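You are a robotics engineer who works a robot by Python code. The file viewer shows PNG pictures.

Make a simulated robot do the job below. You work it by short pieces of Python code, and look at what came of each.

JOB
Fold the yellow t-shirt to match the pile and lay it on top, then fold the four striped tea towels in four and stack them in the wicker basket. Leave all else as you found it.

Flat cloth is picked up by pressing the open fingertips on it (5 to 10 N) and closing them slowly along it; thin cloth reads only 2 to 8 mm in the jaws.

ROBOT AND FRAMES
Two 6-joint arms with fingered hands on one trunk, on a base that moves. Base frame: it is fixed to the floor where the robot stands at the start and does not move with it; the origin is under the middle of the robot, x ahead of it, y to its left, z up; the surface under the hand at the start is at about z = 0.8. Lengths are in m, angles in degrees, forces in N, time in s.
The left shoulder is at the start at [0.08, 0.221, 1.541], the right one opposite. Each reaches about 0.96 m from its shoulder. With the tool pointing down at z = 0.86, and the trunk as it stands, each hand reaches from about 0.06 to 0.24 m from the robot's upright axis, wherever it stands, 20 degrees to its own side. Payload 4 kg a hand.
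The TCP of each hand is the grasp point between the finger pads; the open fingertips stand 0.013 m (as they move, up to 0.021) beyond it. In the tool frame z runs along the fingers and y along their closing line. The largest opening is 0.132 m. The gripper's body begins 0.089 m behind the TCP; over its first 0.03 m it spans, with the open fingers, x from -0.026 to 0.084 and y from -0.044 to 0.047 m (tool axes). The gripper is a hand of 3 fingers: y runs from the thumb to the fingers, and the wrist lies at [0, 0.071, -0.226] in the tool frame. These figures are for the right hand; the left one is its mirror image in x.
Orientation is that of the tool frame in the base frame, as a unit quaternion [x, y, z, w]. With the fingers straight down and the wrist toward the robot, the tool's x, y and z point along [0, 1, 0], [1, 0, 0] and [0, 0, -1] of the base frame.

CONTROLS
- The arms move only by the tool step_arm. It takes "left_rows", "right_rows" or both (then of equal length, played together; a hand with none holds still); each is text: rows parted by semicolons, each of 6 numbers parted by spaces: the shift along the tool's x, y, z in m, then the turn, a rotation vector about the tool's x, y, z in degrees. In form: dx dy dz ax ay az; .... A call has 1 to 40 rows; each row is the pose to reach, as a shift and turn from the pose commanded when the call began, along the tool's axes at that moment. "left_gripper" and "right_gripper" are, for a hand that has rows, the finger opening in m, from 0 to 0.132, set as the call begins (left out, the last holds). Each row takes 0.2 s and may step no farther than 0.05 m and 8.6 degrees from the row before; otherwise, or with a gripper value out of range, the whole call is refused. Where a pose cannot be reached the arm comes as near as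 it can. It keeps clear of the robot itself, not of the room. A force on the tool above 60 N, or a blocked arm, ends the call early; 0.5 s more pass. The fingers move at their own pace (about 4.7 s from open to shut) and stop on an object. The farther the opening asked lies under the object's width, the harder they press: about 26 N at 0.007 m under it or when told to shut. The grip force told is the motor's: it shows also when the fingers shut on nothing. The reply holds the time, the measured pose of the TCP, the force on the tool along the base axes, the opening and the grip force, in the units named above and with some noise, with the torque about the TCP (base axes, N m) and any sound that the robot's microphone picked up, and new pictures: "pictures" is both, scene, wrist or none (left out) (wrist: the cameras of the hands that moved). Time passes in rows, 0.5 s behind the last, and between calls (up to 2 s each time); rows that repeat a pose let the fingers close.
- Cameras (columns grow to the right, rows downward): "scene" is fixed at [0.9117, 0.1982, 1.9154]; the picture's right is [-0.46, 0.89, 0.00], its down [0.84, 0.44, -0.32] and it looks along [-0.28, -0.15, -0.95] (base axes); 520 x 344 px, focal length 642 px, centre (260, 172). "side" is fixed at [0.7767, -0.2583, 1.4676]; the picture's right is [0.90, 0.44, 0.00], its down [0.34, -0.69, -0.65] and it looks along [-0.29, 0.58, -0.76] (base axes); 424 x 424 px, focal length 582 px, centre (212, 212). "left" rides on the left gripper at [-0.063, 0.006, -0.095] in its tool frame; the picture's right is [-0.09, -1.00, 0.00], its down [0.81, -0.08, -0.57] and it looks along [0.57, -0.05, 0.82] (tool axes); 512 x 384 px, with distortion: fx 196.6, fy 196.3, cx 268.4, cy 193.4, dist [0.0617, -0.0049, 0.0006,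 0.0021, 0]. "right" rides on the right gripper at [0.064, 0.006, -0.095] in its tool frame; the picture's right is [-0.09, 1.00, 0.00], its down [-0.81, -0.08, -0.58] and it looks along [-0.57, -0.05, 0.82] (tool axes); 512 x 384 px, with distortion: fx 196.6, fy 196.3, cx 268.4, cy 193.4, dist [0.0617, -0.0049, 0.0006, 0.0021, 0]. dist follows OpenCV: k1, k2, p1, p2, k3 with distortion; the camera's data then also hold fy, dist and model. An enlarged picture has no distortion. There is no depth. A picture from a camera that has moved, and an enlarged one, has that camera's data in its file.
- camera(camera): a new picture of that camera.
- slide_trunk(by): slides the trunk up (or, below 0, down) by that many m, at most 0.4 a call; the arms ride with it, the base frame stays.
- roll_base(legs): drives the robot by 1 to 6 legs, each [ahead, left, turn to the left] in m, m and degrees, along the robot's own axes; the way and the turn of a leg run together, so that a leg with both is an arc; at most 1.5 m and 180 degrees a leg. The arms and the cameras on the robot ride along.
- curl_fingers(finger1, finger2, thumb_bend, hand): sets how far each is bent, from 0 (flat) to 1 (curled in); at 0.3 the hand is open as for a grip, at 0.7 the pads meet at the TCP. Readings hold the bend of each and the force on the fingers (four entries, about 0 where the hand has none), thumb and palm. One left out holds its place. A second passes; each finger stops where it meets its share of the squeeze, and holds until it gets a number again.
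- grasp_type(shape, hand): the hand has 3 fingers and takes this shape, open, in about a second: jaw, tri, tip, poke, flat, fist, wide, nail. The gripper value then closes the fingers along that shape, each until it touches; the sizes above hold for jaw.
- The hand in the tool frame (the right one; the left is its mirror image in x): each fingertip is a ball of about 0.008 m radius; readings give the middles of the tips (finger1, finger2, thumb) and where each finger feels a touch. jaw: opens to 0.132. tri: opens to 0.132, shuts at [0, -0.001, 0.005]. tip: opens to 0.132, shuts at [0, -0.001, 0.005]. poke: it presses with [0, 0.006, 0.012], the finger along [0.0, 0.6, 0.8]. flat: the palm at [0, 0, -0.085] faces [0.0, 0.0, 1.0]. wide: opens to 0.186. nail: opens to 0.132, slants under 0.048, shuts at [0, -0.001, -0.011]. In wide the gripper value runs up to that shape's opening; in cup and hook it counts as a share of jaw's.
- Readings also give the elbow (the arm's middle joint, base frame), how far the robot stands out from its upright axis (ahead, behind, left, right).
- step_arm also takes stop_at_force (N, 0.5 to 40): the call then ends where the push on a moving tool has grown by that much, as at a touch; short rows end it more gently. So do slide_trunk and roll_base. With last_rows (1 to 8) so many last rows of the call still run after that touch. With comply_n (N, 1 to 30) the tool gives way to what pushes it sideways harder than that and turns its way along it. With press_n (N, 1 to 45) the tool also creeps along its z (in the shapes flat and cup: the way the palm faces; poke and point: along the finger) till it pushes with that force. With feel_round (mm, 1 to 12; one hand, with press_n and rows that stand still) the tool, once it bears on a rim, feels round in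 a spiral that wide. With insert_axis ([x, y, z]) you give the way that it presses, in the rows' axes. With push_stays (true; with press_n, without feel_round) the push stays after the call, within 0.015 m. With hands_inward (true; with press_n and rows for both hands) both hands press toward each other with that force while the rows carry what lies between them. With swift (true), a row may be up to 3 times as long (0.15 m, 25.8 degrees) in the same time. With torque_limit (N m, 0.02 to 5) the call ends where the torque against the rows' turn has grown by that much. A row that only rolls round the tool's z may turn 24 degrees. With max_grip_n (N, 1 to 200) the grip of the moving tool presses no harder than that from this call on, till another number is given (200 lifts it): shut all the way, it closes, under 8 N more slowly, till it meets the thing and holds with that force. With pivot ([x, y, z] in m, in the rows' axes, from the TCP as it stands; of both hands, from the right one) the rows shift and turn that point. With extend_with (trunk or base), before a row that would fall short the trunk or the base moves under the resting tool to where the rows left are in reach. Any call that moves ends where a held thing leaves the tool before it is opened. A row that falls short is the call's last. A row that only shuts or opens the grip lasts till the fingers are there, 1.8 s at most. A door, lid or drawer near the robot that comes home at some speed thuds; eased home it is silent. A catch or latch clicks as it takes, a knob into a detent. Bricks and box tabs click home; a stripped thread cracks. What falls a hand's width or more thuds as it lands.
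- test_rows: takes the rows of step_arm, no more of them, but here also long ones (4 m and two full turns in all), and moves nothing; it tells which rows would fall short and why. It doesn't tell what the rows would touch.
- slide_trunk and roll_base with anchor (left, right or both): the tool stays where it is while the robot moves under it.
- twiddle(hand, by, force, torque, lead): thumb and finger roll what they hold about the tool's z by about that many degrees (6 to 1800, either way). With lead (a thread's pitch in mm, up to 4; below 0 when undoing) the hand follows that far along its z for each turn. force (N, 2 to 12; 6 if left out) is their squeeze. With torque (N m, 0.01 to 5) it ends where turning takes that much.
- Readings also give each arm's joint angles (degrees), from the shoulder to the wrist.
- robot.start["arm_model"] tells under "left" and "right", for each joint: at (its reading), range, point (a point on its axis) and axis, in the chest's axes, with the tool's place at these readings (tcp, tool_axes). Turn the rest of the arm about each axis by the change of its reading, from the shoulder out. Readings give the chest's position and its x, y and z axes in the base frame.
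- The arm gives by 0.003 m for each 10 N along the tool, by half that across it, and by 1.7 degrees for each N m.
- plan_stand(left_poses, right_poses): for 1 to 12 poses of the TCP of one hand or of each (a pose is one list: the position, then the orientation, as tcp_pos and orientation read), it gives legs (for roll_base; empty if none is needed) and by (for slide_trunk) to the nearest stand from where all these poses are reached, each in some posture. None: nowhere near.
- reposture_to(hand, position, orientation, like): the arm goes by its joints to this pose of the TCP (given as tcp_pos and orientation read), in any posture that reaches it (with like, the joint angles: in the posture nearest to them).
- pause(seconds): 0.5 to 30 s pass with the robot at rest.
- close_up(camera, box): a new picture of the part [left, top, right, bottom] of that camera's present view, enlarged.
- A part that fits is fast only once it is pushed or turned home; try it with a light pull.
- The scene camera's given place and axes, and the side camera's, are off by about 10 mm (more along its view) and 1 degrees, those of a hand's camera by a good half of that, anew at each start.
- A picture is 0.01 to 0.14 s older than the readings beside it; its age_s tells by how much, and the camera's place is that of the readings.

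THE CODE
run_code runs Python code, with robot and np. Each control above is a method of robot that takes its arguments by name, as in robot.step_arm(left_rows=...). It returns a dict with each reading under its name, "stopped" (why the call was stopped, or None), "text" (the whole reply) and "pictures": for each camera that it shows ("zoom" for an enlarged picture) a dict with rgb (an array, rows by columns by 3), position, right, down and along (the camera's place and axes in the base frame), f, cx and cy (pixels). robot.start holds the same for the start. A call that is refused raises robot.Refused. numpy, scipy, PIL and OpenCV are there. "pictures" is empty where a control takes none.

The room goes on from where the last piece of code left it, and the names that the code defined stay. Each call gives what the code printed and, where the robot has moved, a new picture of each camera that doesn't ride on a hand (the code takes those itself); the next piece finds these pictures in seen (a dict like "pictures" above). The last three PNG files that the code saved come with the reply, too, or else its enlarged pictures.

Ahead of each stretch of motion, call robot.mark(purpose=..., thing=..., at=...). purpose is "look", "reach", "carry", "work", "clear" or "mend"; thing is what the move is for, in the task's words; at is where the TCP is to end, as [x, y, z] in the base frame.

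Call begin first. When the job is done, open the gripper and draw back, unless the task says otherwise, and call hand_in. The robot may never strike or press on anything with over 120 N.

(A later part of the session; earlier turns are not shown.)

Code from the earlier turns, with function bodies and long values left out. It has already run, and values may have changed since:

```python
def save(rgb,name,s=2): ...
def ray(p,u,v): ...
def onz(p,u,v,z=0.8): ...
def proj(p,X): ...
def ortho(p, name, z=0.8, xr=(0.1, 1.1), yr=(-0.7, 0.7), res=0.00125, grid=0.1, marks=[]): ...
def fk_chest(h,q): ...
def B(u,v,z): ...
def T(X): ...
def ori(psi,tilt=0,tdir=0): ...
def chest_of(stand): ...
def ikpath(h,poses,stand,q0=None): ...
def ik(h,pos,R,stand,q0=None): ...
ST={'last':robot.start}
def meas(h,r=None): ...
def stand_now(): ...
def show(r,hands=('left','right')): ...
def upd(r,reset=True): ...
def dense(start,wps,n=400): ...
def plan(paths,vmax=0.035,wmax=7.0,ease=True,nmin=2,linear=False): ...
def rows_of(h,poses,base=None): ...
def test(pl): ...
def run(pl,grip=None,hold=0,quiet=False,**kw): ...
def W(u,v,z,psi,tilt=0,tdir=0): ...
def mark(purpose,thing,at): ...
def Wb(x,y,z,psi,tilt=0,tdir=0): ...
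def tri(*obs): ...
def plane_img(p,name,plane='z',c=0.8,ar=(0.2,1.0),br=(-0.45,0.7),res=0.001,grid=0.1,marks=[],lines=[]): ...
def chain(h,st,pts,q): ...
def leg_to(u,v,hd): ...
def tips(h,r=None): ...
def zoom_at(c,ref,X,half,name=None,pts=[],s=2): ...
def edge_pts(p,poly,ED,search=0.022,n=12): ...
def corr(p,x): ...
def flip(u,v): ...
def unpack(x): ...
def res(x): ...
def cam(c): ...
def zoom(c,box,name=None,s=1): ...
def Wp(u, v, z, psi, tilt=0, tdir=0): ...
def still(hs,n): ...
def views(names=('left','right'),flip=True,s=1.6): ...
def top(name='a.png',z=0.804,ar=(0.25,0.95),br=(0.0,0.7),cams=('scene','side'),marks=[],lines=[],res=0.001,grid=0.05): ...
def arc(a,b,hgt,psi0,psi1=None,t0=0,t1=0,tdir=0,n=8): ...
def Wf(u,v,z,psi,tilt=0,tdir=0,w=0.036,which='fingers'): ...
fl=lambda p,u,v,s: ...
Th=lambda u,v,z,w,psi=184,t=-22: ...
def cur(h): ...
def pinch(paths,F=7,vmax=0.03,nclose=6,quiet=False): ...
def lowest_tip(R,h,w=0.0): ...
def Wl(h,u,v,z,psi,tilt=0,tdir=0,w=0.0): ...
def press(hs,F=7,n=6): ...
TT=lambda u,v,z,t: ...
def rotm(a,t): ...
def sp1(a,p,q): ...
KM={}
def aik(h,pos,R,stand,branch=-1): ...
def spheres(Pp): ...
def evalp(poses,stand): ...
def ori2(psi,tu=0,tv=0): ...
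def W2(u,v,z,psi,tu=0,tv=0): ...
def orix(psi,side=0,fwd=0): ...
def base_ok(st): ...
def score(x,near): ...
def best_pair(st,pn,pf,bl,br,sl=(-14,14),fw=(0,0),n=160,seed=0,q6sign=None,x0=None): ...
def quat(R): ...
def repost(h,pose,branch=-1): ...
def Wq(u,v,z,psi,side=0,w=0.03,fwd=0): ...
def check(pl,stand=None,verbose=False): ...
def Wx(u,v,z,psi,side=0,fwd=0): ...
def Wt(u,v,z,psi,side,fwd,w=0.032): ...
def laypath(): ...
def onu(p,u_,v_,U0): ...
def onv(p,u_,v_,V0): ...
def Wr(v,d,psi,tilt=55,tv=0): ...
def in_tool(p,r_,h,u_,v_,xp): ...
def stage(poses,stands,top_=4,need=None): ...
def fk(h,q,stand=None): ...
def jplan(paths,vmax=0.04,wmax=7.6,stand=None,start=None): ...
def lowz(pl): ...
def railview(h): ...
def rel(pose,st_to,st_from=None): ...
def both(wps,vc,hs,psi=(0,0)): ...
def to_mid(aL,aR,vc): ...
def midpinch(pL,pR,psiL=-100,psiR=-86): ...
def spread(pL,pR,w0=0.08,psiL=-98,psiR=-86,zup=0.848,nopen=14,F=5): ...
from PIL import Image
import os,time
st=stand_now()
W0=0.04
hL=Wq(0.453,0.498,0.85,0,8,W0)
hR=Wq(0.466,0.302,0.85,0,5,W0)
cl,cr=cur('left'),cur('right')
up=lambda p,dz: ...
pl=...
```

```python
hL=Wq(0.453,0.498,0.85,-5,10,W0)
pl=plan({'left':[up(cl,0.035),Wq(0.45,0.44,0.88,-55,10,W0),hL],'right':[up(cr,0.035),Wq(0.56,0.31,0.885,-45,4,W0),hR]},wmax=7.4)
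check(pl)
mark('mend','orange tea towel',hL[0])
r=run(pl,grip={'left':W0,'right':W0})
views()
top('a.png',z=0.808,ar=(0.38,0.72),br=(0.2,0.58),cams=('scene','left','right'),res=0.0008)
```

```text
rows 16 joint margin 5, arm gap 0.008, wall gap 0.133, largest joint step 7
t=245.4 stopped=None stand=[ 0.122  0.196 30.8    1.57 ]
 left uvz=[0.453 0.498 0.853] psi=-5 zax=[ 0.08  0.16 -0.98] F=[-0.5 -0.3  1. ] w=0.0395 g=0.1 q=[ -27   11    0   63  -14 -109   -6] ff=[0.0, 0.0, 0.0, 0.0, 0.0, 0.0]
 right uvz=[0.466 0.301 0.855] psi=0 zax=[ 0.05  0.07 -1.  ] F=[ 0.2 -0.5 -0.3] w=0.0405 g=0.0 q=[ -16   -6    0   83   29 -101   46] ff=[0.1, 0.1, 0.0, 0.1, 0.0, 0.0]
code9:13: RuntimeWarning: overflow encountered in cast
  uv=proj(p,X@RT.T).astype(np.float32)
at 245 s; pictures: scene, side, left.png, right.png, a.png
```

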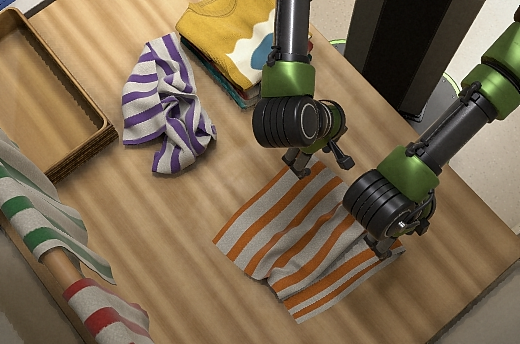

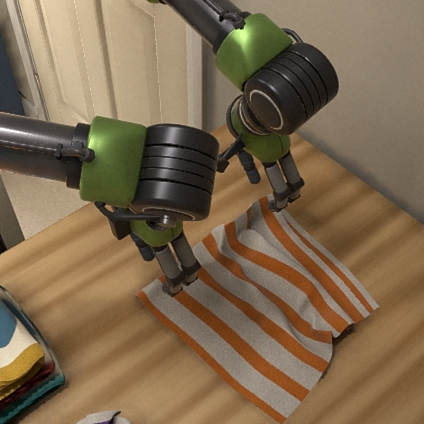

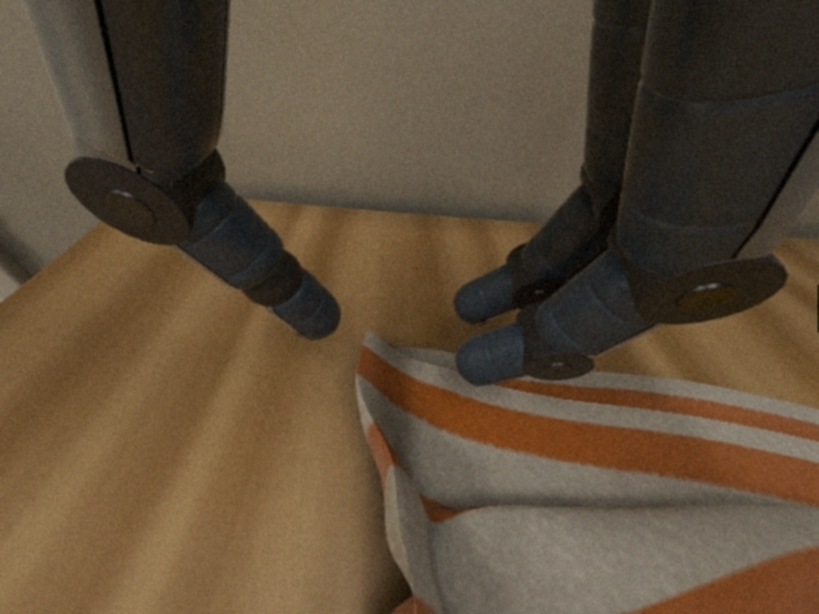

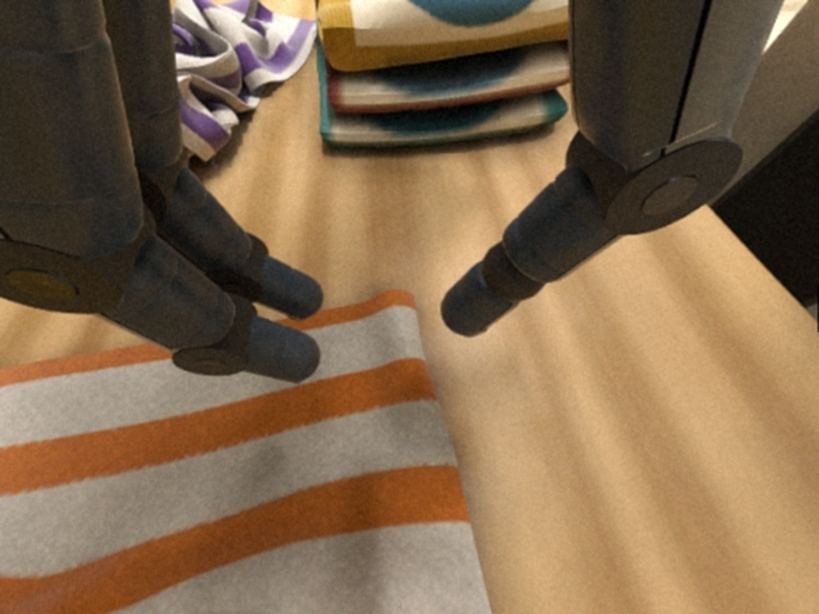

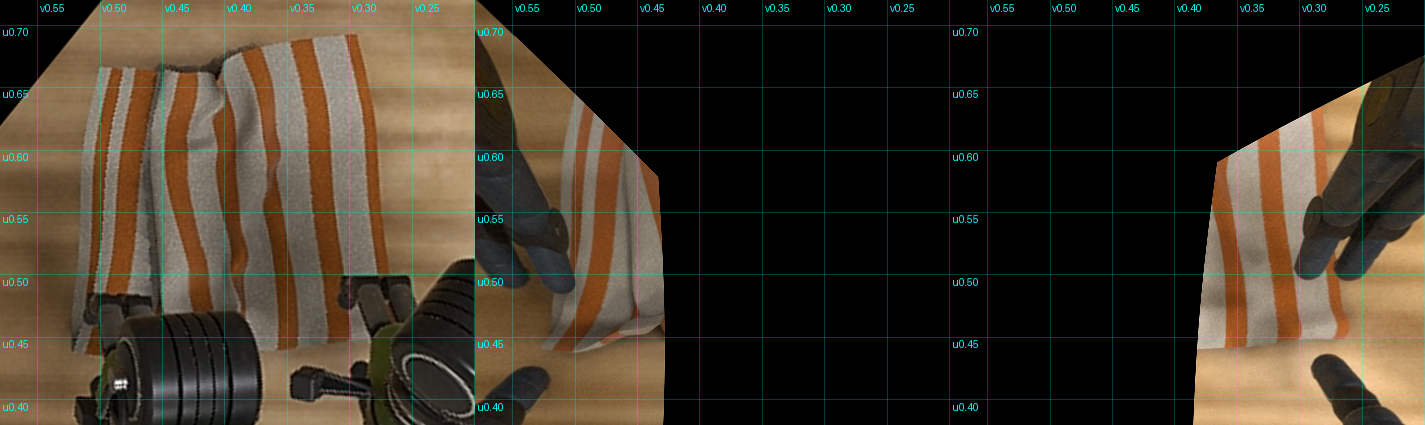

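```python
aL=Wq(0.456,0.494,0.815,-5,10,W0); aR=Wq(0.466,0.297,0.815,0,5,W0)
mark('mend','orange tea towel',aL[0])
r=run(plan({'left':[aL],'right':[aR]},vmax=0.022),quiet=True)
press(('left','right'),7,5)
r=run(still(('left','right'),7),grip={'left':0.0,'right':0.0},press_n=7)
views()
```

```text
t=248.6 stopped=None stand=[ 0.122  0.196 30.8    1.57 ]
 left uvz=[0.456 0.495 0.817] psi=-5 zax=[ 0.07  0.16 -0.98] F=[-0.4 -0.2  5.9] w=0.0398 g=0.0 q=[ -27   16    0   49  -13 -101   -3] ff=[0.0, 0.0, 0.0, 0.0, 4.5, 0.1]
 right uvz=[0.467 0.298 0.816] psi=0 zax=[ 0.04  0.09 -1.  ] F=[-0.2 -0.7  7.7] w=0.0398 g=0.0 q=[-15  -4   0  74  29 -95  40] ff=[0.0, 0.0, 0.0, 0.0, 5.2, 0.1]
t=252.1 stopped=None stand=[ 0.122  0.196 30.8    1.57 ]
 left uvz=[0.457 0.495 0.817] psi=-5 zax=[ 0.08  0.17 -0.98] F=[ 0.2 -0.1  6.8] w=0.0000 g=25.8 q=[ -27   16    0   49  -13 -101   -3] ff=[0.1, 0.1, 0.0, 0.0, 0.0, 0.0]
 right uvz=[0.467 0.298 0.815] psi=0 zax=[ 0.05  0.09 -1.  ] F=[-1.1 -0.7  8.2] w=0.0052 g=26.2 q=[-15  -4   0  74  29 -95  40] ff=[0.0, 0.0, 0.0, 0.0, 0.0, 0.0]
at 252 s; pictures: scene, side, left.png, right.png
```

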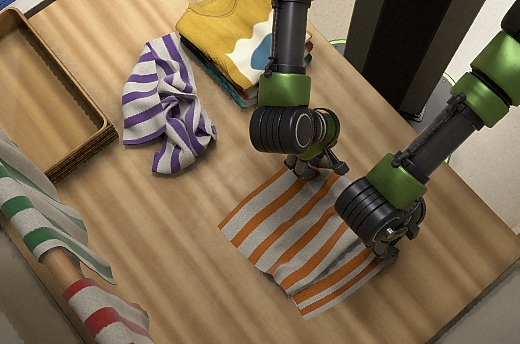

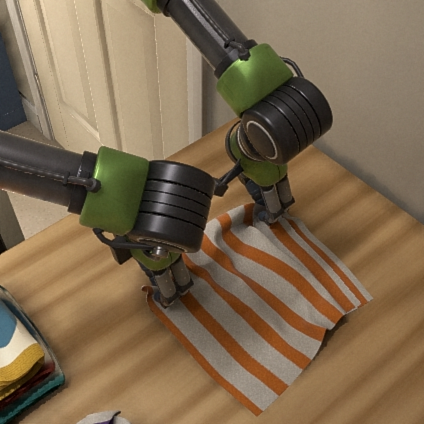

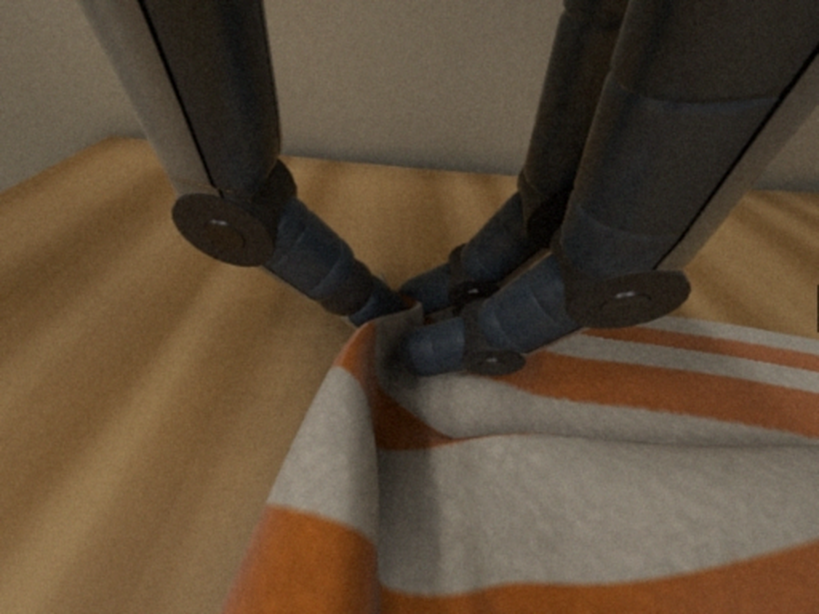

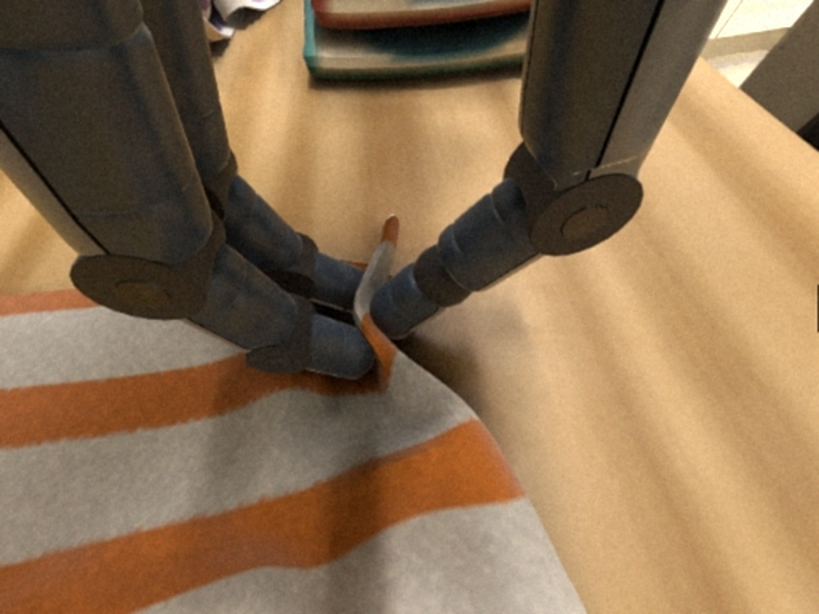

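```python
p=zoom('left',(210,130,330,220)); save(p['rgb'][::-1,::-1],'z1.png',1.6)
zoom('side',(220,170,320,270),'z2.png',1.6)
zoom('scene',(340,215,430,275),'z3.png',1.6)
print(ST['last']['text'])
```

```text
time: 252.1
left_tcp_pos: [0.6153, 0.275, 0.8167]
left_orientation: [0.853, 0.514, 0.092, -0.018]
left_ft_force: [0.1, -0.2, 6.8]
left_mean force: [-0.03, -0.24, 6.6]
left_torque: [0.03, -0.27, -0.02]
left_width: 0.0
left_grip_force: 25.8
left_shape: jaw
left_bend: [0.7, 0.7, 0.7]
left_finger forces: [0.1, 0.1, 0.0, 0.0, 0.0, 0.0]
left_fingertips: [[-0.0112, 0.0088, 0.0022], [0.0119, 0.0071, 0.0049], [-0.0001, -0.0045, 0.0038]]
left_joint angles: [-27.3, 16.0, 0.0, 49.3, -13.1, -100.6, -3.0]
left_elbow: [0.3681, 0.312, 1.221]
right_tcp_pos: [0.5467, 0.0903, 0.8147]
right_orientation: [0.833, 0.551, 0.049, -0.004]
right_ft_force: [-1.3, -0.2, 8.2]
right_mean force: [0.75, -0.59, 5.13]
right_torque: [-0.02, 0.06, -0.02]
right_width: 0.0052
right_grip_force: 26.2
right_shape: jaw
right_bend: [0.68, 0.7, 0.76]
right_finger forces: [0.0, 0.0, 0.0, 0.0, 0.0, 0.0]
right_fingertips: [[0.012, 0.0112, 0.006], [-0.0118, 0.0094, 0.0027], [0.0002, -0.0047, 0.0008]]
right_joint angles: [-15.4, -3.6, 0.0, 73.9, 29.0, -94.6, 40.5]
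right_elbow: [0.309, -0.073, 1.194]
left joints allow a turn about the tool's z of: [160.0, -170.0]
right joints allow a turn about the tool's z of: [110.0, -220.0]
trunk travel left (down, up): [-0.823, 0.017]
robot x, y, heading: [0.1893, 0.1319, 7.6]
stands out: [0.53, 0.29, 0.32, 0.31]
chest position: [0.1882, 0.1292, 1.5705]
chest axes: [[0.9908, 0.1355, -0.0009], [-0.1355, 0.9908, 0.0003], [0.0009, -0.0002, 1.0]]
at 252 s; pictures: z1.png, z2.png, z3.png
```

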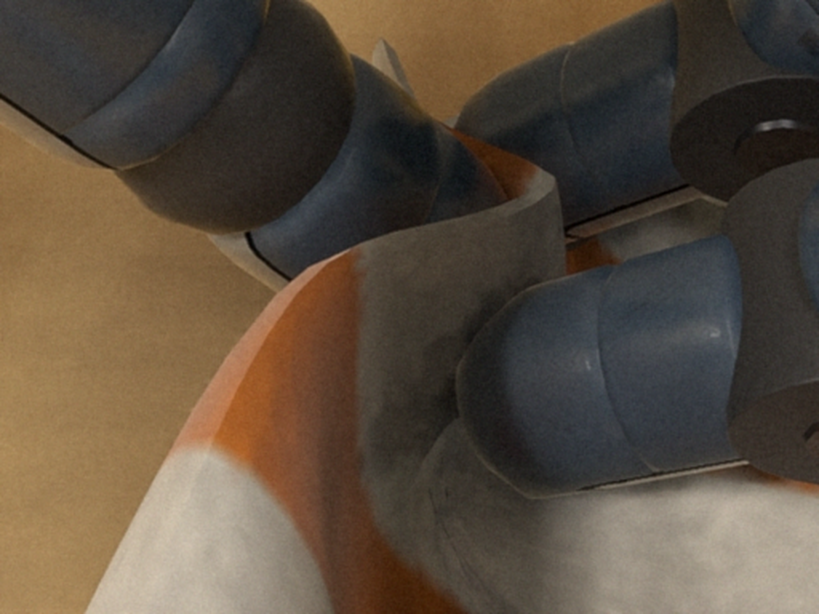

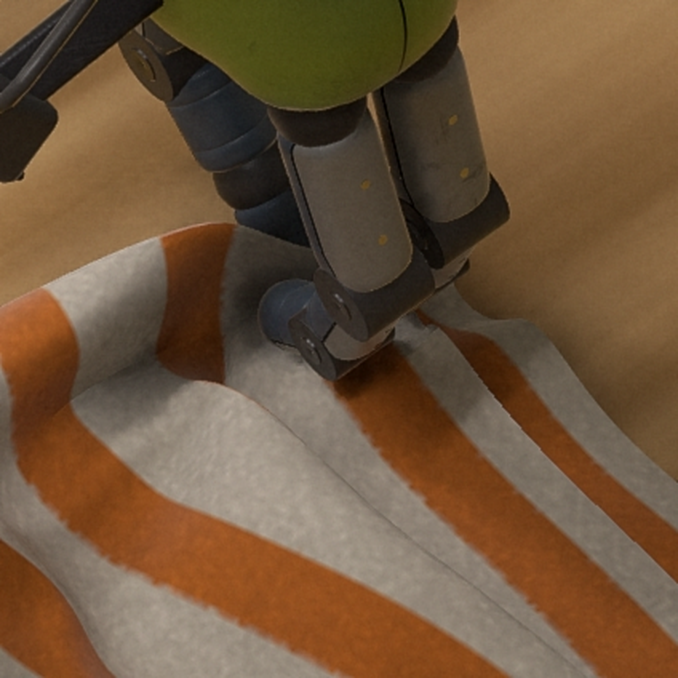

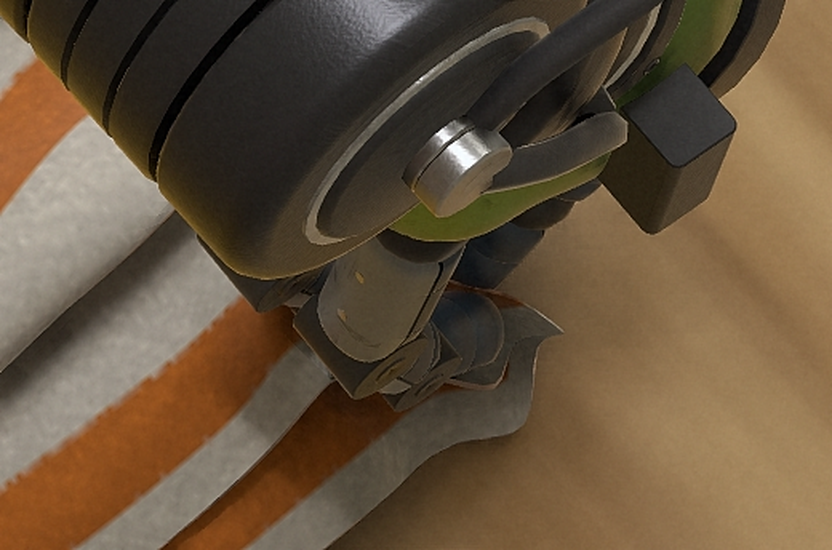

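```python
pa={'left':[W(0.475,0.493,0.87,-3,10),W(0.58,0.482,1.02,0,38),W(0.69,0.469,1.125,0,58)],
    'right':[W(0.482,0.293,0.87,0,10),W(0.58,0.27,1.02,0,38),W(0.69,0.251,1.125,0,58)]}
pl=plan(pa,vmax=0.032); check(pl)
mark('mend','orange tea towel',pa['left'][-1][0])
r=run(pl,hold=2)
views()
```

```text
rows 15 joint margin 6, arm gap 0.012, wall gap 0.105, largest joint step 8
t=255.7 stopped=None stand=[ 0.122  0.196 30.8    1.57 ]
 left uvz=[0.69  0.469 1.124] psi=0 zax=[ 0.85 -0.01 -0.53] F=[-0.9  1.  -0.6] w=0.0000 g=11.0 q=[-25  14   0  97   2 -93  -6] ff=[0.0, 0.0, 0.1, 0.1, 0.1, 0.0]
 right uvz=[0.691 0.25  1.123] psi=-0 zax=[ 0.84  0.   -0.54] F=[ 1.5  0.2 -2. ] w=0.0050 g=26.3 q=[ -10   -8    0  123  -12 -101   37] ff=[0.1, 0.0, 0.0, 0.0, 0.0, 0.0]
at 258 s; pictures: scene, side, left.png, right.png
```

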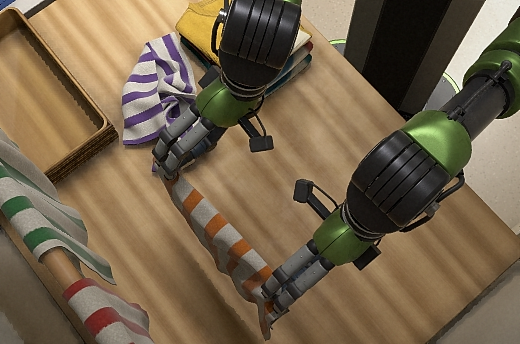

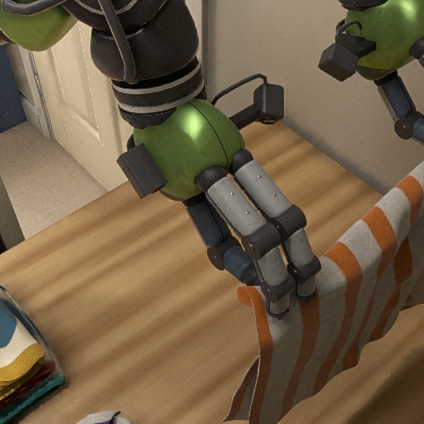

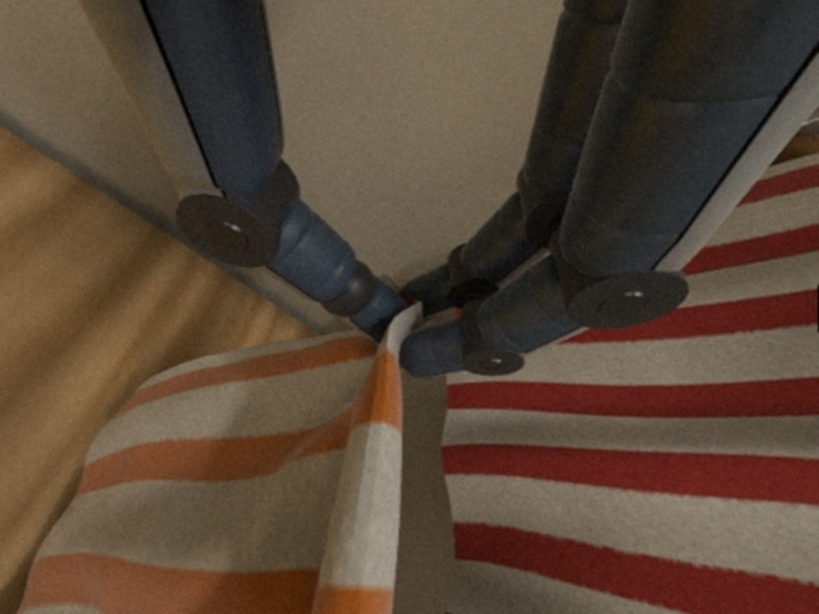

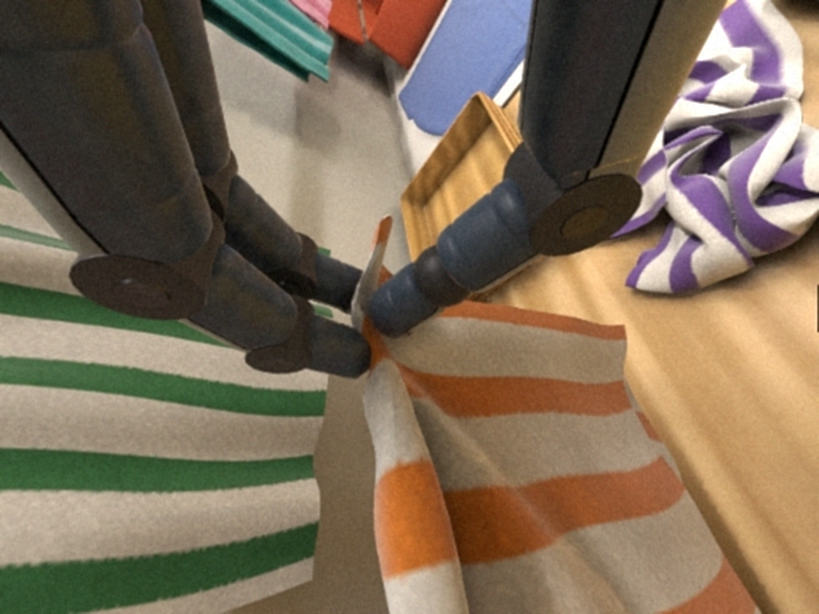

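```python
zoom('side',(200,140,424,424),'z1.png',2)
zoom('scene',(130,150,330,344),'z2.png',1.6)
ims=[plane_img(cam(c),None,'u',0.697,(0.84,1.16),(0.18,0.54),0.001,0.05) for c in ('left','right','side')]
im=Image.new('RGB',(sum(i.width for i in ims),ims[0].height)); x=0
for i in ims: im.paste(i,(x,0)); x+=i.width
im.save('a.png')
```

```text
at 258 s; pictures: z1.png, z2.png, a.png
```

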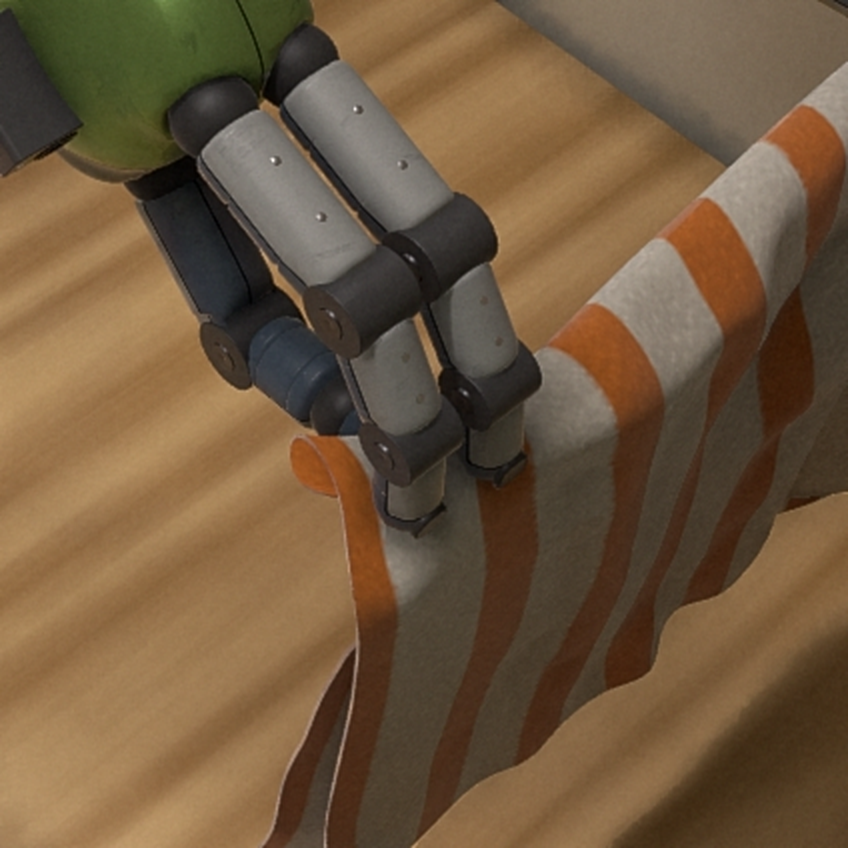

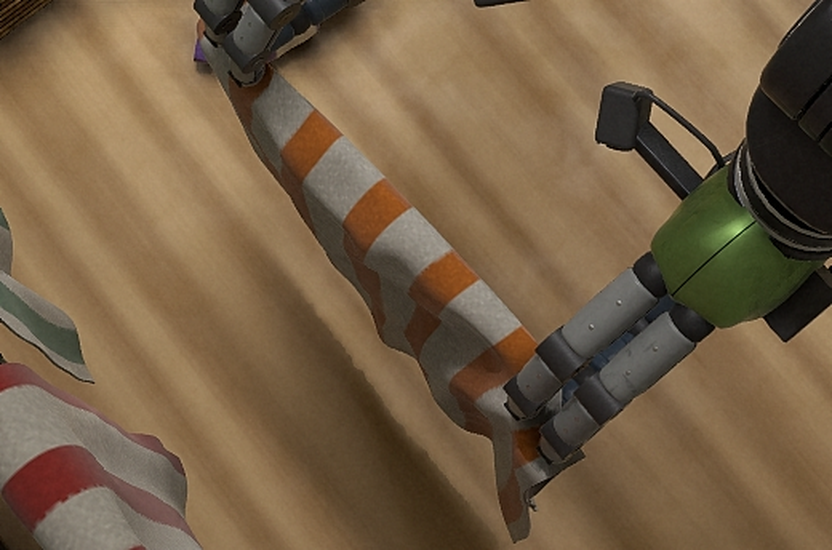

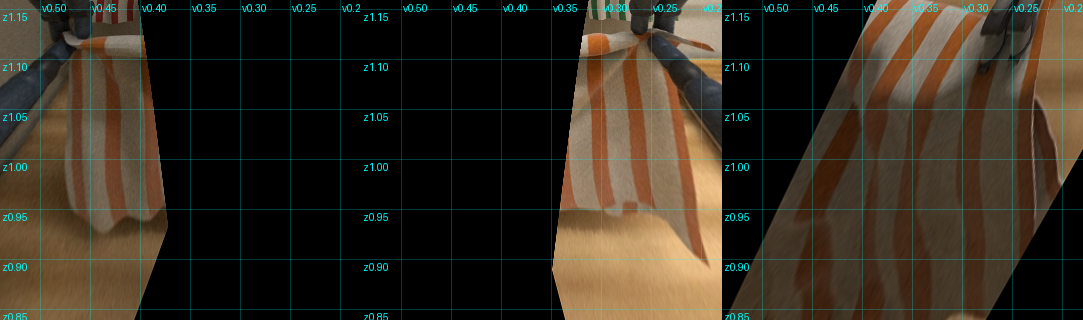

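```python
wp=[(0.712,1.06,56),(0.69,1.005,53),(0.58,0.912,45),(0.485,0.84,38),(0.46,0.828,36)]
pl=plan(both(wp,0.36,0.11),vmax=0.03); check(pl)
mark('mend','orange tea towel',pl['left'][-1][0])
r=run(pl)
top('a.png',z=0.806,ar=(0.36,0.76),br=(0.16,0.56),res=0.0008)
views()
```

```text
rows 16 joint margin 15, arm gap 0.036, wall gap 0.124, largest joint step 5
t=261.9 stopped=None stand=[ 0.122  0.196 30.8    1.57 ]
 left uvz=[0.459 0.47  0.828] psi=0 zax=[ 0.59 -0.   -0.81] F=[ 0.7  0.3 -0.5] w=0.0000 g=11.6 q=[-22  -6   0  78   0 -76  -8] ff=[0.0, 0.0, 0.0, 0.0, 0.1, 0.0]
 right uvz=[0.462 0.251 0.826] psi=-0 zax=[ 0.59 -0.   -0.81] F=[ 1.1  0.5 -1. ] w=0.0050 g=26.4 q=[-38 -19   0  89   3 -71  68] ff=[0.1, 0.0, 0.0, 0.0, 0.1, 0.1]
at 263 s; pictures: scene, side, a.png, left.png, right.png
```

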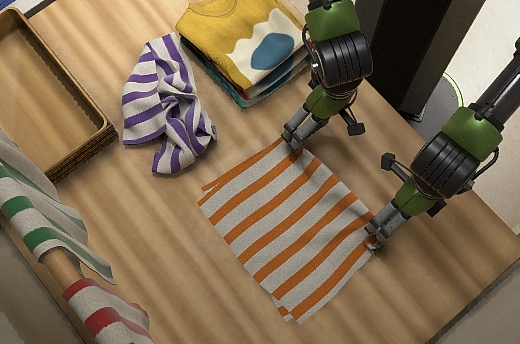

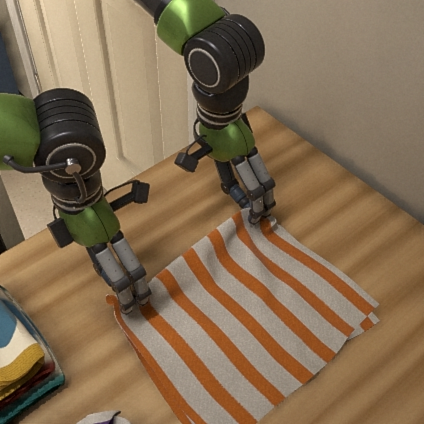

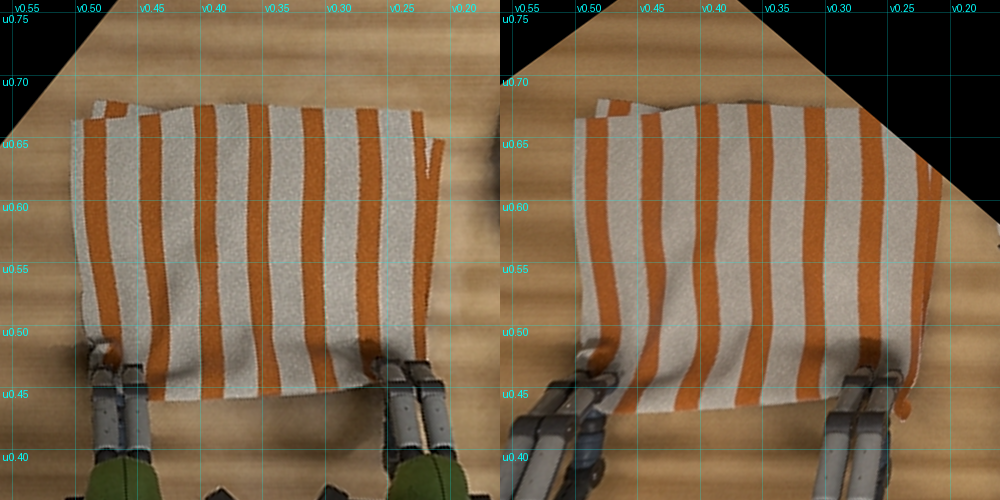

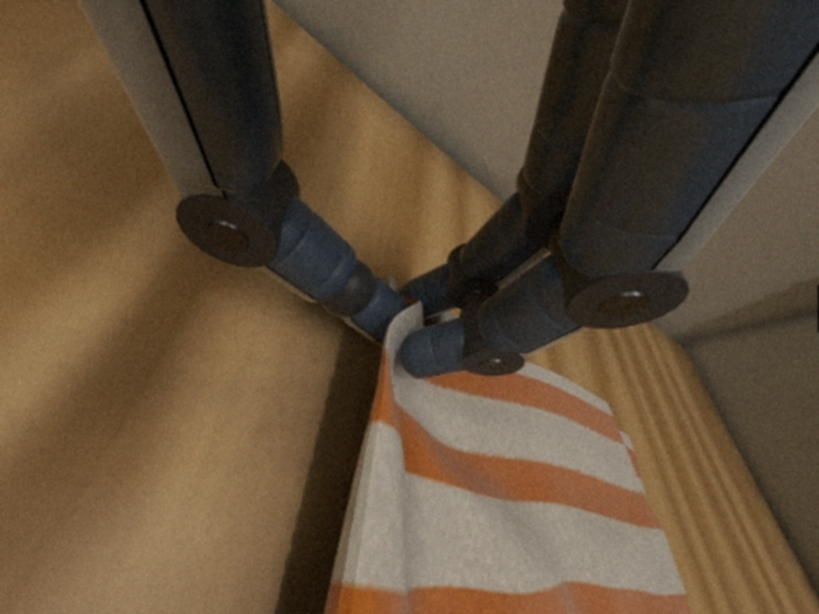

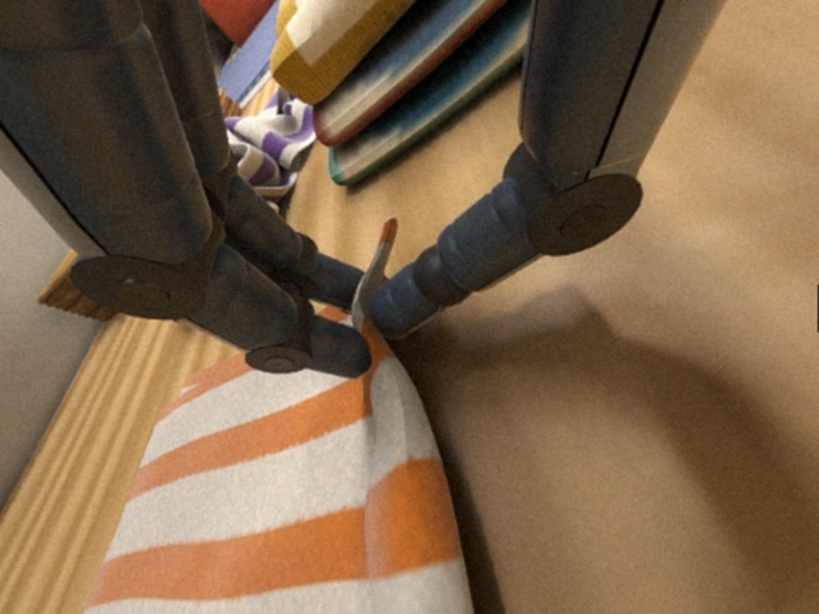

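```python
WM=0.066
mark('clear','orange tea towel',B(0.448,0.47,0.833))
r=run(plan(both([(0.448,0.833,33)],0.36,0.11),nmin=5,ease=False),grip={'left':WM,'right':WM},quiet=True)
aL=Wq(0.47,0.36,0.852,-98,6,WM); aR=Wq(0.632,0.356,0.852,-86,-3,WM)
pl=to_mid(aL,aR,0.36); check(pl); print(lowz(pl))
mark('reach','orange tea towel',aL[0])
r=run(pl)
top('a.png',z=0.806,ar=(0.36,0.76),br=(0.16,0.56),res=0.0009,cams=('scene','left','right'))
views()
```

```text
rows 16 joint margin 21, arm gap 0.020, wall gap 0.127, largest joint step 7
{'left': (np.float64(0.838), np.float64(0.47)), 'right': (np.float64(0.838), np.float64(0.632))}
t=268.8 stopped=None stand=[ 0.122  0.196 30.8    1.57 ]
 left uvz=[0.468 0.36  0.856] psi=-98 zax=[ 0.1  -0.05 -0.99] F=[-0.6  0.6  0.3] w=0.0661 g=0.1 q=[-50   2   0  74 -39 -82 -69] ff=[0.1, 0.0, 0.0, 0.0, 0.0, 0.1]
 right uvz=[0.632 0.356 0.855] psi=-86 zax=[-0.06 -0.03 -1.  ] F=[ 0.2 -0.4 -0.3] w=0.0662 g=0.2 q=[ -5  10   0  65  39 -61 108] ff=[0.1, 0.0, 0.1, 0.1, 0.1, 0.1]
at 269 s; pictures: scene, side, a.png, left.png, right.png
```

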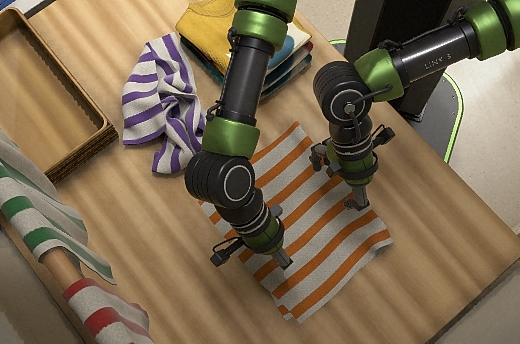

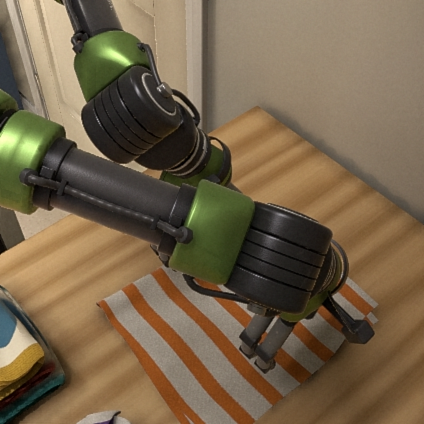

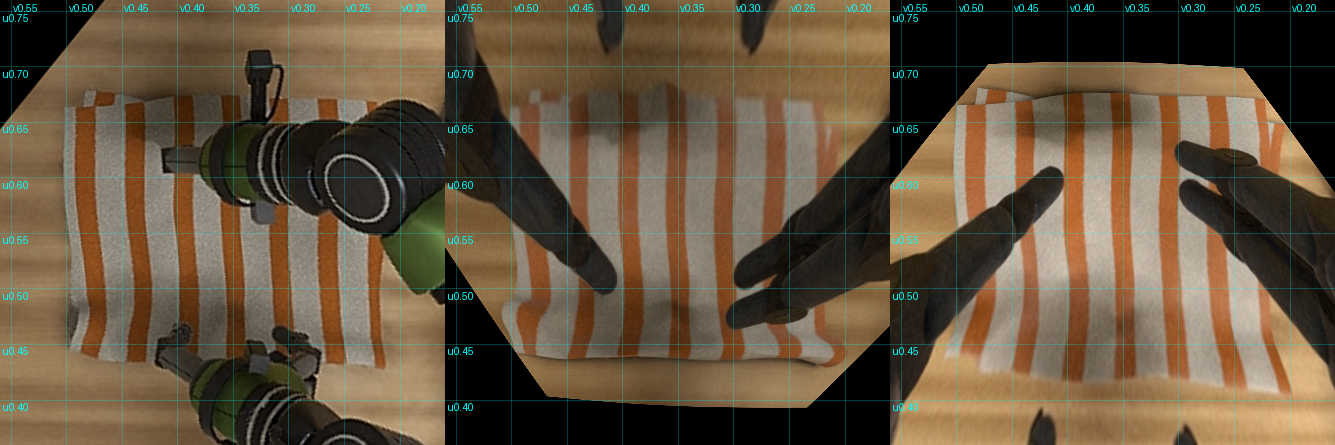

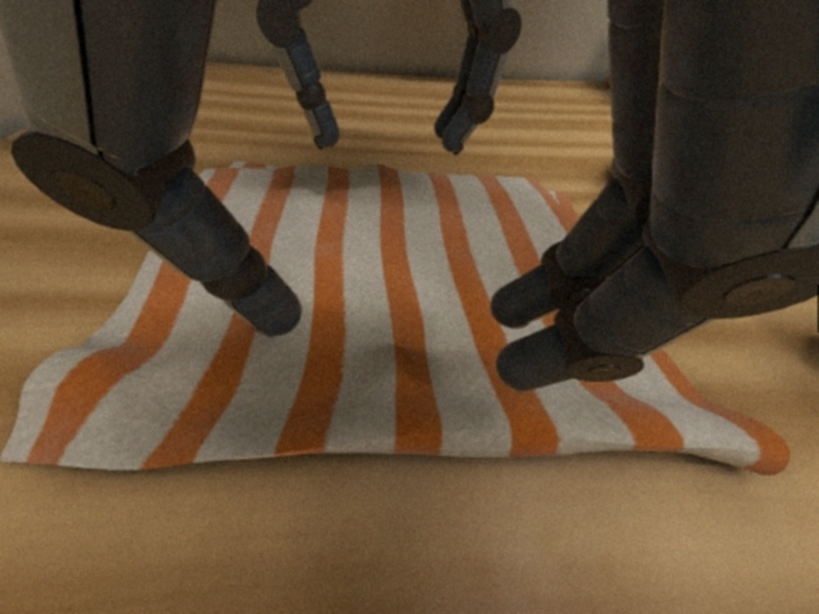

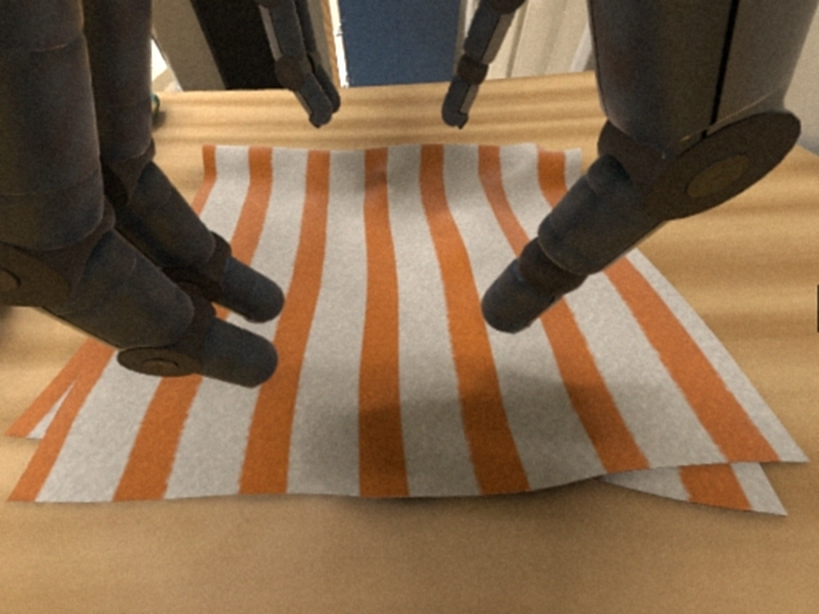

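```python
def midpinch(pL,pR,psiL=-96,psiR=-87,w=0.066,F=7,zt=0.815):
    aL=Wq(*pL,zt,psiL,6,w); aR=Wq(*pR,zt,psiR,-3,w)
    r=run(plan({'left':[aL],'right':[aR]},vmax=0.022),quiet=True)
    press(('left','right'),F,5)
    return run(still(('left','right'),int(w/0.028/0.2)+1),grip={'left':0.0,'right':0.0},press_n=F)
mark('reach','orange tea towel',B(0.468,0.356,0.816))
r=midpinch((0.468,0.356),(0.63,0.355))
top('a.png',z=0.806,ar=(0.36,0.76),br=(0.16,0.56),res=0.0009,cams=('scene','left','right'))
views()
```

```text
t=271.5 stopped=None stand=[ 0.122  0.196 30.8    1.57 ]
 left uvz=[0.468 0.356 0.816] psi=-96 zax=[ 0.1  -0.04 -0.99] F=[-0.8 -0.8  7.6] w=0.0657 g=0.1 q=[-50   6   0  62 -40 -77 -62] ff=[0.0, 0.0, 0.1, 0.1, 0.0, 0.1]
 right uvz=[0.63  0.355 0.816] psi=-87 zax=[-0.04 -0.02 -1.  ] F=[0.5 0.8 6.8] w=0.0664 g=0.1 q=[ -5  13   0  54  43 -53 101] ff=[0.0, 0.0, 0.0, 0.0, 0.1, 0.0]
t=277.5 stopped=None stand=[ 0.122  0.196 30.8    1.57 ]
 left uvz=[0.47  0.355 0.816] psi=-96 zax=[ 0.1  -0.05 -0.99] F=[ 1.6 -1.4  6. ] w=0.0007 g=26.1 q=[-50   6   0  62 -39 -77 -62] ff=[0.0, 0.0, 0.0, 0.0, 0.0, 0.0]
 right uvz=[0.63  0.355 0.815] psi=-87 zax=[-0.05 -0.02 -1.  ] F=[-2.  -0.5  8.7] w=0.0032 g=26.0 q=[ -5  13   0  54  43 -54 102] ff=[0.0, 0.1, 0.0, 0.0, 0.0, 0.1]
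at 278 s; pictures: scene, side, a.png, left.png, right.png
```

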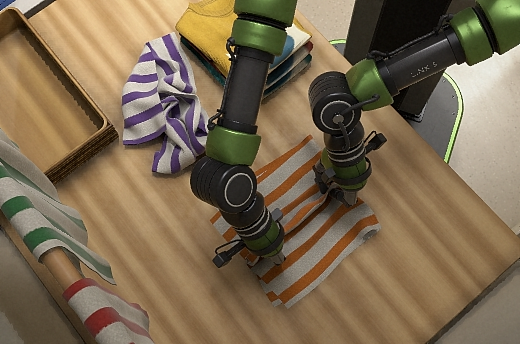

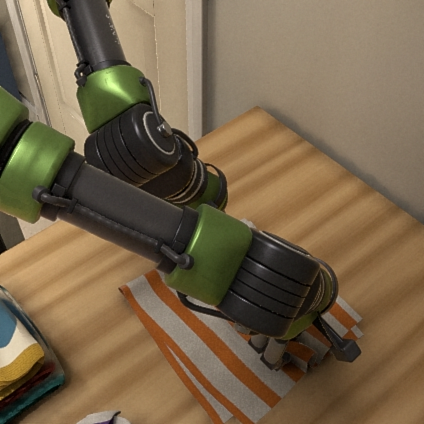

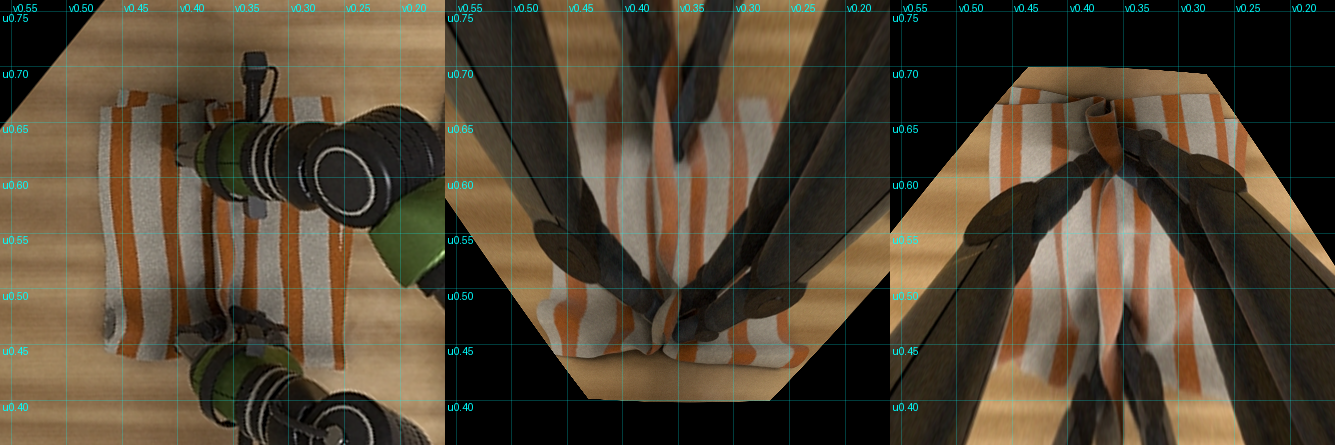

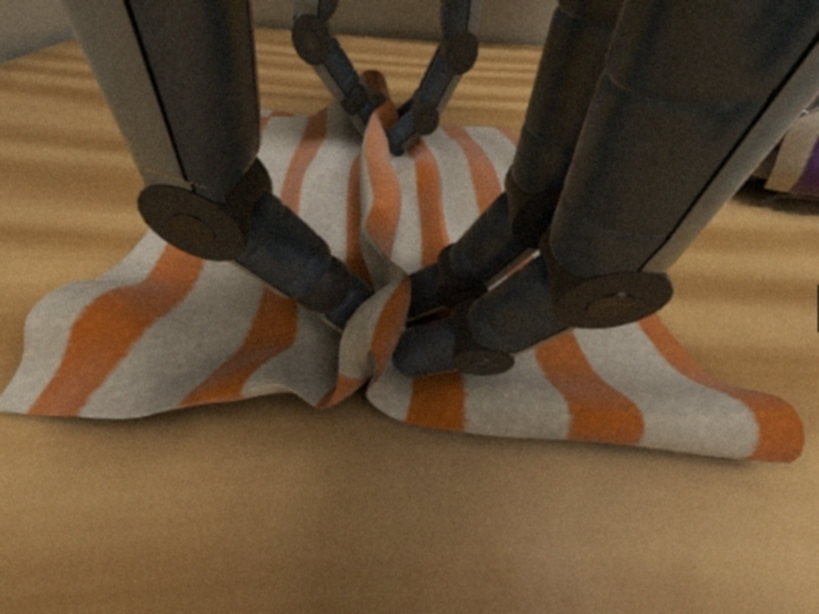

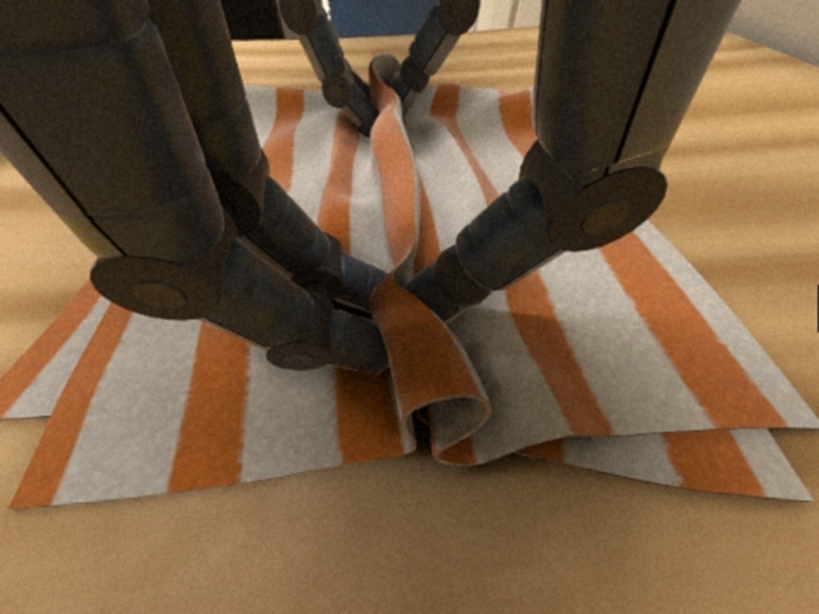

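```python
VL,VR=-0.044,-0.205
BW=[(0.80,1.03,30),(0.905,0.945,35),(0.85,0.87,30),(0.808,0.826,24)]
def bposes(pl_,pr_,BW=BW): return [(W(u,VL,z,pl_,t),W(u,VR,z,pr_,t)) for u,z,t in BW]
import itertools
stands=[(su,sv,hd,zc) for su in (0.12,0.17,0.22) for sv in (-0.05,0.05,0.14,0.2) for hd in (-30,-20,-10,0,10) for zc in (1.40,1.48,1.57)]
for pl_,pr_ in ((-180,-180),(-175,-165),(-165,-160)):
    print(pl_,pr_)
    stage(bposes(pl_,pr_),stands,5,need=lambda Q:Q['left'][6]<0 and Q['right'][6]>0)
```

```text
-180 -180
   (18, (0.22, 0.2, 0, 1.4), 18, 0.027, 0.022)
   (17, (0.22, 0.14, 10, 1.4), 17, 0.029, 0.022)
   (17, (0.22, 0.2, -10, 1.4), 17, 0.029, 0.022)
   (16, (0.17, 0.2, -10, 1.4), 16, 0.029, 0.022)
   (16, (0.22, 0.2, -20, 1.4), 16, 0.029, 0.022)
-175 -165
   (31, (0.22, 0.2, -10, 1.4), 31, 0.039, 0.022)
   (27, (0.22, 0.2, -20, 1.4), 27, 0.041, 0.022)
   (26, (0.22, 0.14, -10, 1.4), 26, 0.041, 0.022)
   (25, (0.22, 0.14, 0, 1.4), 25, 0.041, 0.022)
   (24, (0.22, 0.2, -30, 1.4), 24, 0.041, 0.022)
-165 -160
   (30, (0.22, 0.2, -20, 1.4), 30, 0.035, 0.024)
   (29, (0.22, 0.14, -10, 1.4), 29, 0.035, 0.024)
   (29, (0.22, 0.2, -10, 1.4), 29, 0.033, 0.024)
   (27, (0.22, 0.2, -30, 1.4), 27, 0.035, 0.024)
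   (26, (0.17, 0.14, -10, 1.4), 26, 0.035, 0.024)
at 278 s; pictures: none, as the robot has not moved
```

```python
for zc in (1.45,1.5,1.57):
    stands=[(su,sv,hd,zc) for su in (0.16,0.19,0.22,0.25) for sv in (0.1,0.15,0.2) for hd in (-20,-10,0,10)]
    print(zc); stage(bposes(-175,-168),stands,5,need=lambda Q:Q['left'][6]<0 and Q['right'][6]>0)
for a,b in bposes(-175,-168):
    e=evalp({'left':a,'right':b},(0.21,0.19,-8,1.45)); print(np.round(e[:3],3),np.round(e[3]['left']),np.round(e[3]['right']))
```

```text
1.45
   (24, (0.25, 0.15, 0, 1.45), 24, 0.037, 0.022)
   (23, (0.25, 0.2, -20, 1.45), 23, 0.037, 0.022)
   (23, (0.25, 0.2, -10, 1.45), 23, 0.035, 0.022)
   (21, (0.25, 0.15, -10, 1.45), 21, 0.037, 0.022)
   (20, (0.22, 0.2, -20, 1.45), 20, 0.037, 0.022)
1.5
   (18, (0.25, 0.2, -20, 1.5), 18, 0.037, 0.022)
   (16, (0.25, 0.15, -10, 1.5), 16, 0.037, 0.022)
   (14, (0.25, 0.1, 0, 1.5), 14, 0.037, 0.022)
   (14, (0.25, 0.15, -20, 1.5), 14, 0.037, 0.022)
   (12, (0.22, 0.15, -20, 1.5), 12, 0.037, 0.022)
1.57
   (6, (0.25, 0.1, -20, 1.57), 6, 0.037, 0.022)
   (0, (0.22, 0.1, -20, 1.57), 0, 0.037, 0.022)
   (-6, (0.19, 0.1, -20, 1.57), -6, 0.037, 0.022)
   (-6, (0.22, 0.15, -20, 1.57), -6, 0.037, 0.022)
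   (-6, (0.25, 0.1, -10, 1.57), -6, 0.037, 0.022)
[36.467  0.037  0.122] [ -48.   27.    0.   79.  -60.  -68. -115.] [ 18.   7.   0. 108.  39. -56. 136.]
[22.293  0.037  0.022] [-40.  40.   0.  40. -78. -51. -86.] [ 13.  18.   0.  76.  56. -35. 114.]
[14.284  0.037  0.072] [-44.  38.   0.  32. -79. -51. -78.] [ 15.  12.   0.  74.  59. -35. 108.]
[9.647 0.037 0.109] [-46.  38.   0.  28. -75. -51. -77.] [ 17.   9.   0.  73.  55. -37. 109.]
at 278 s; pictures: none, as the robot has not moved
```

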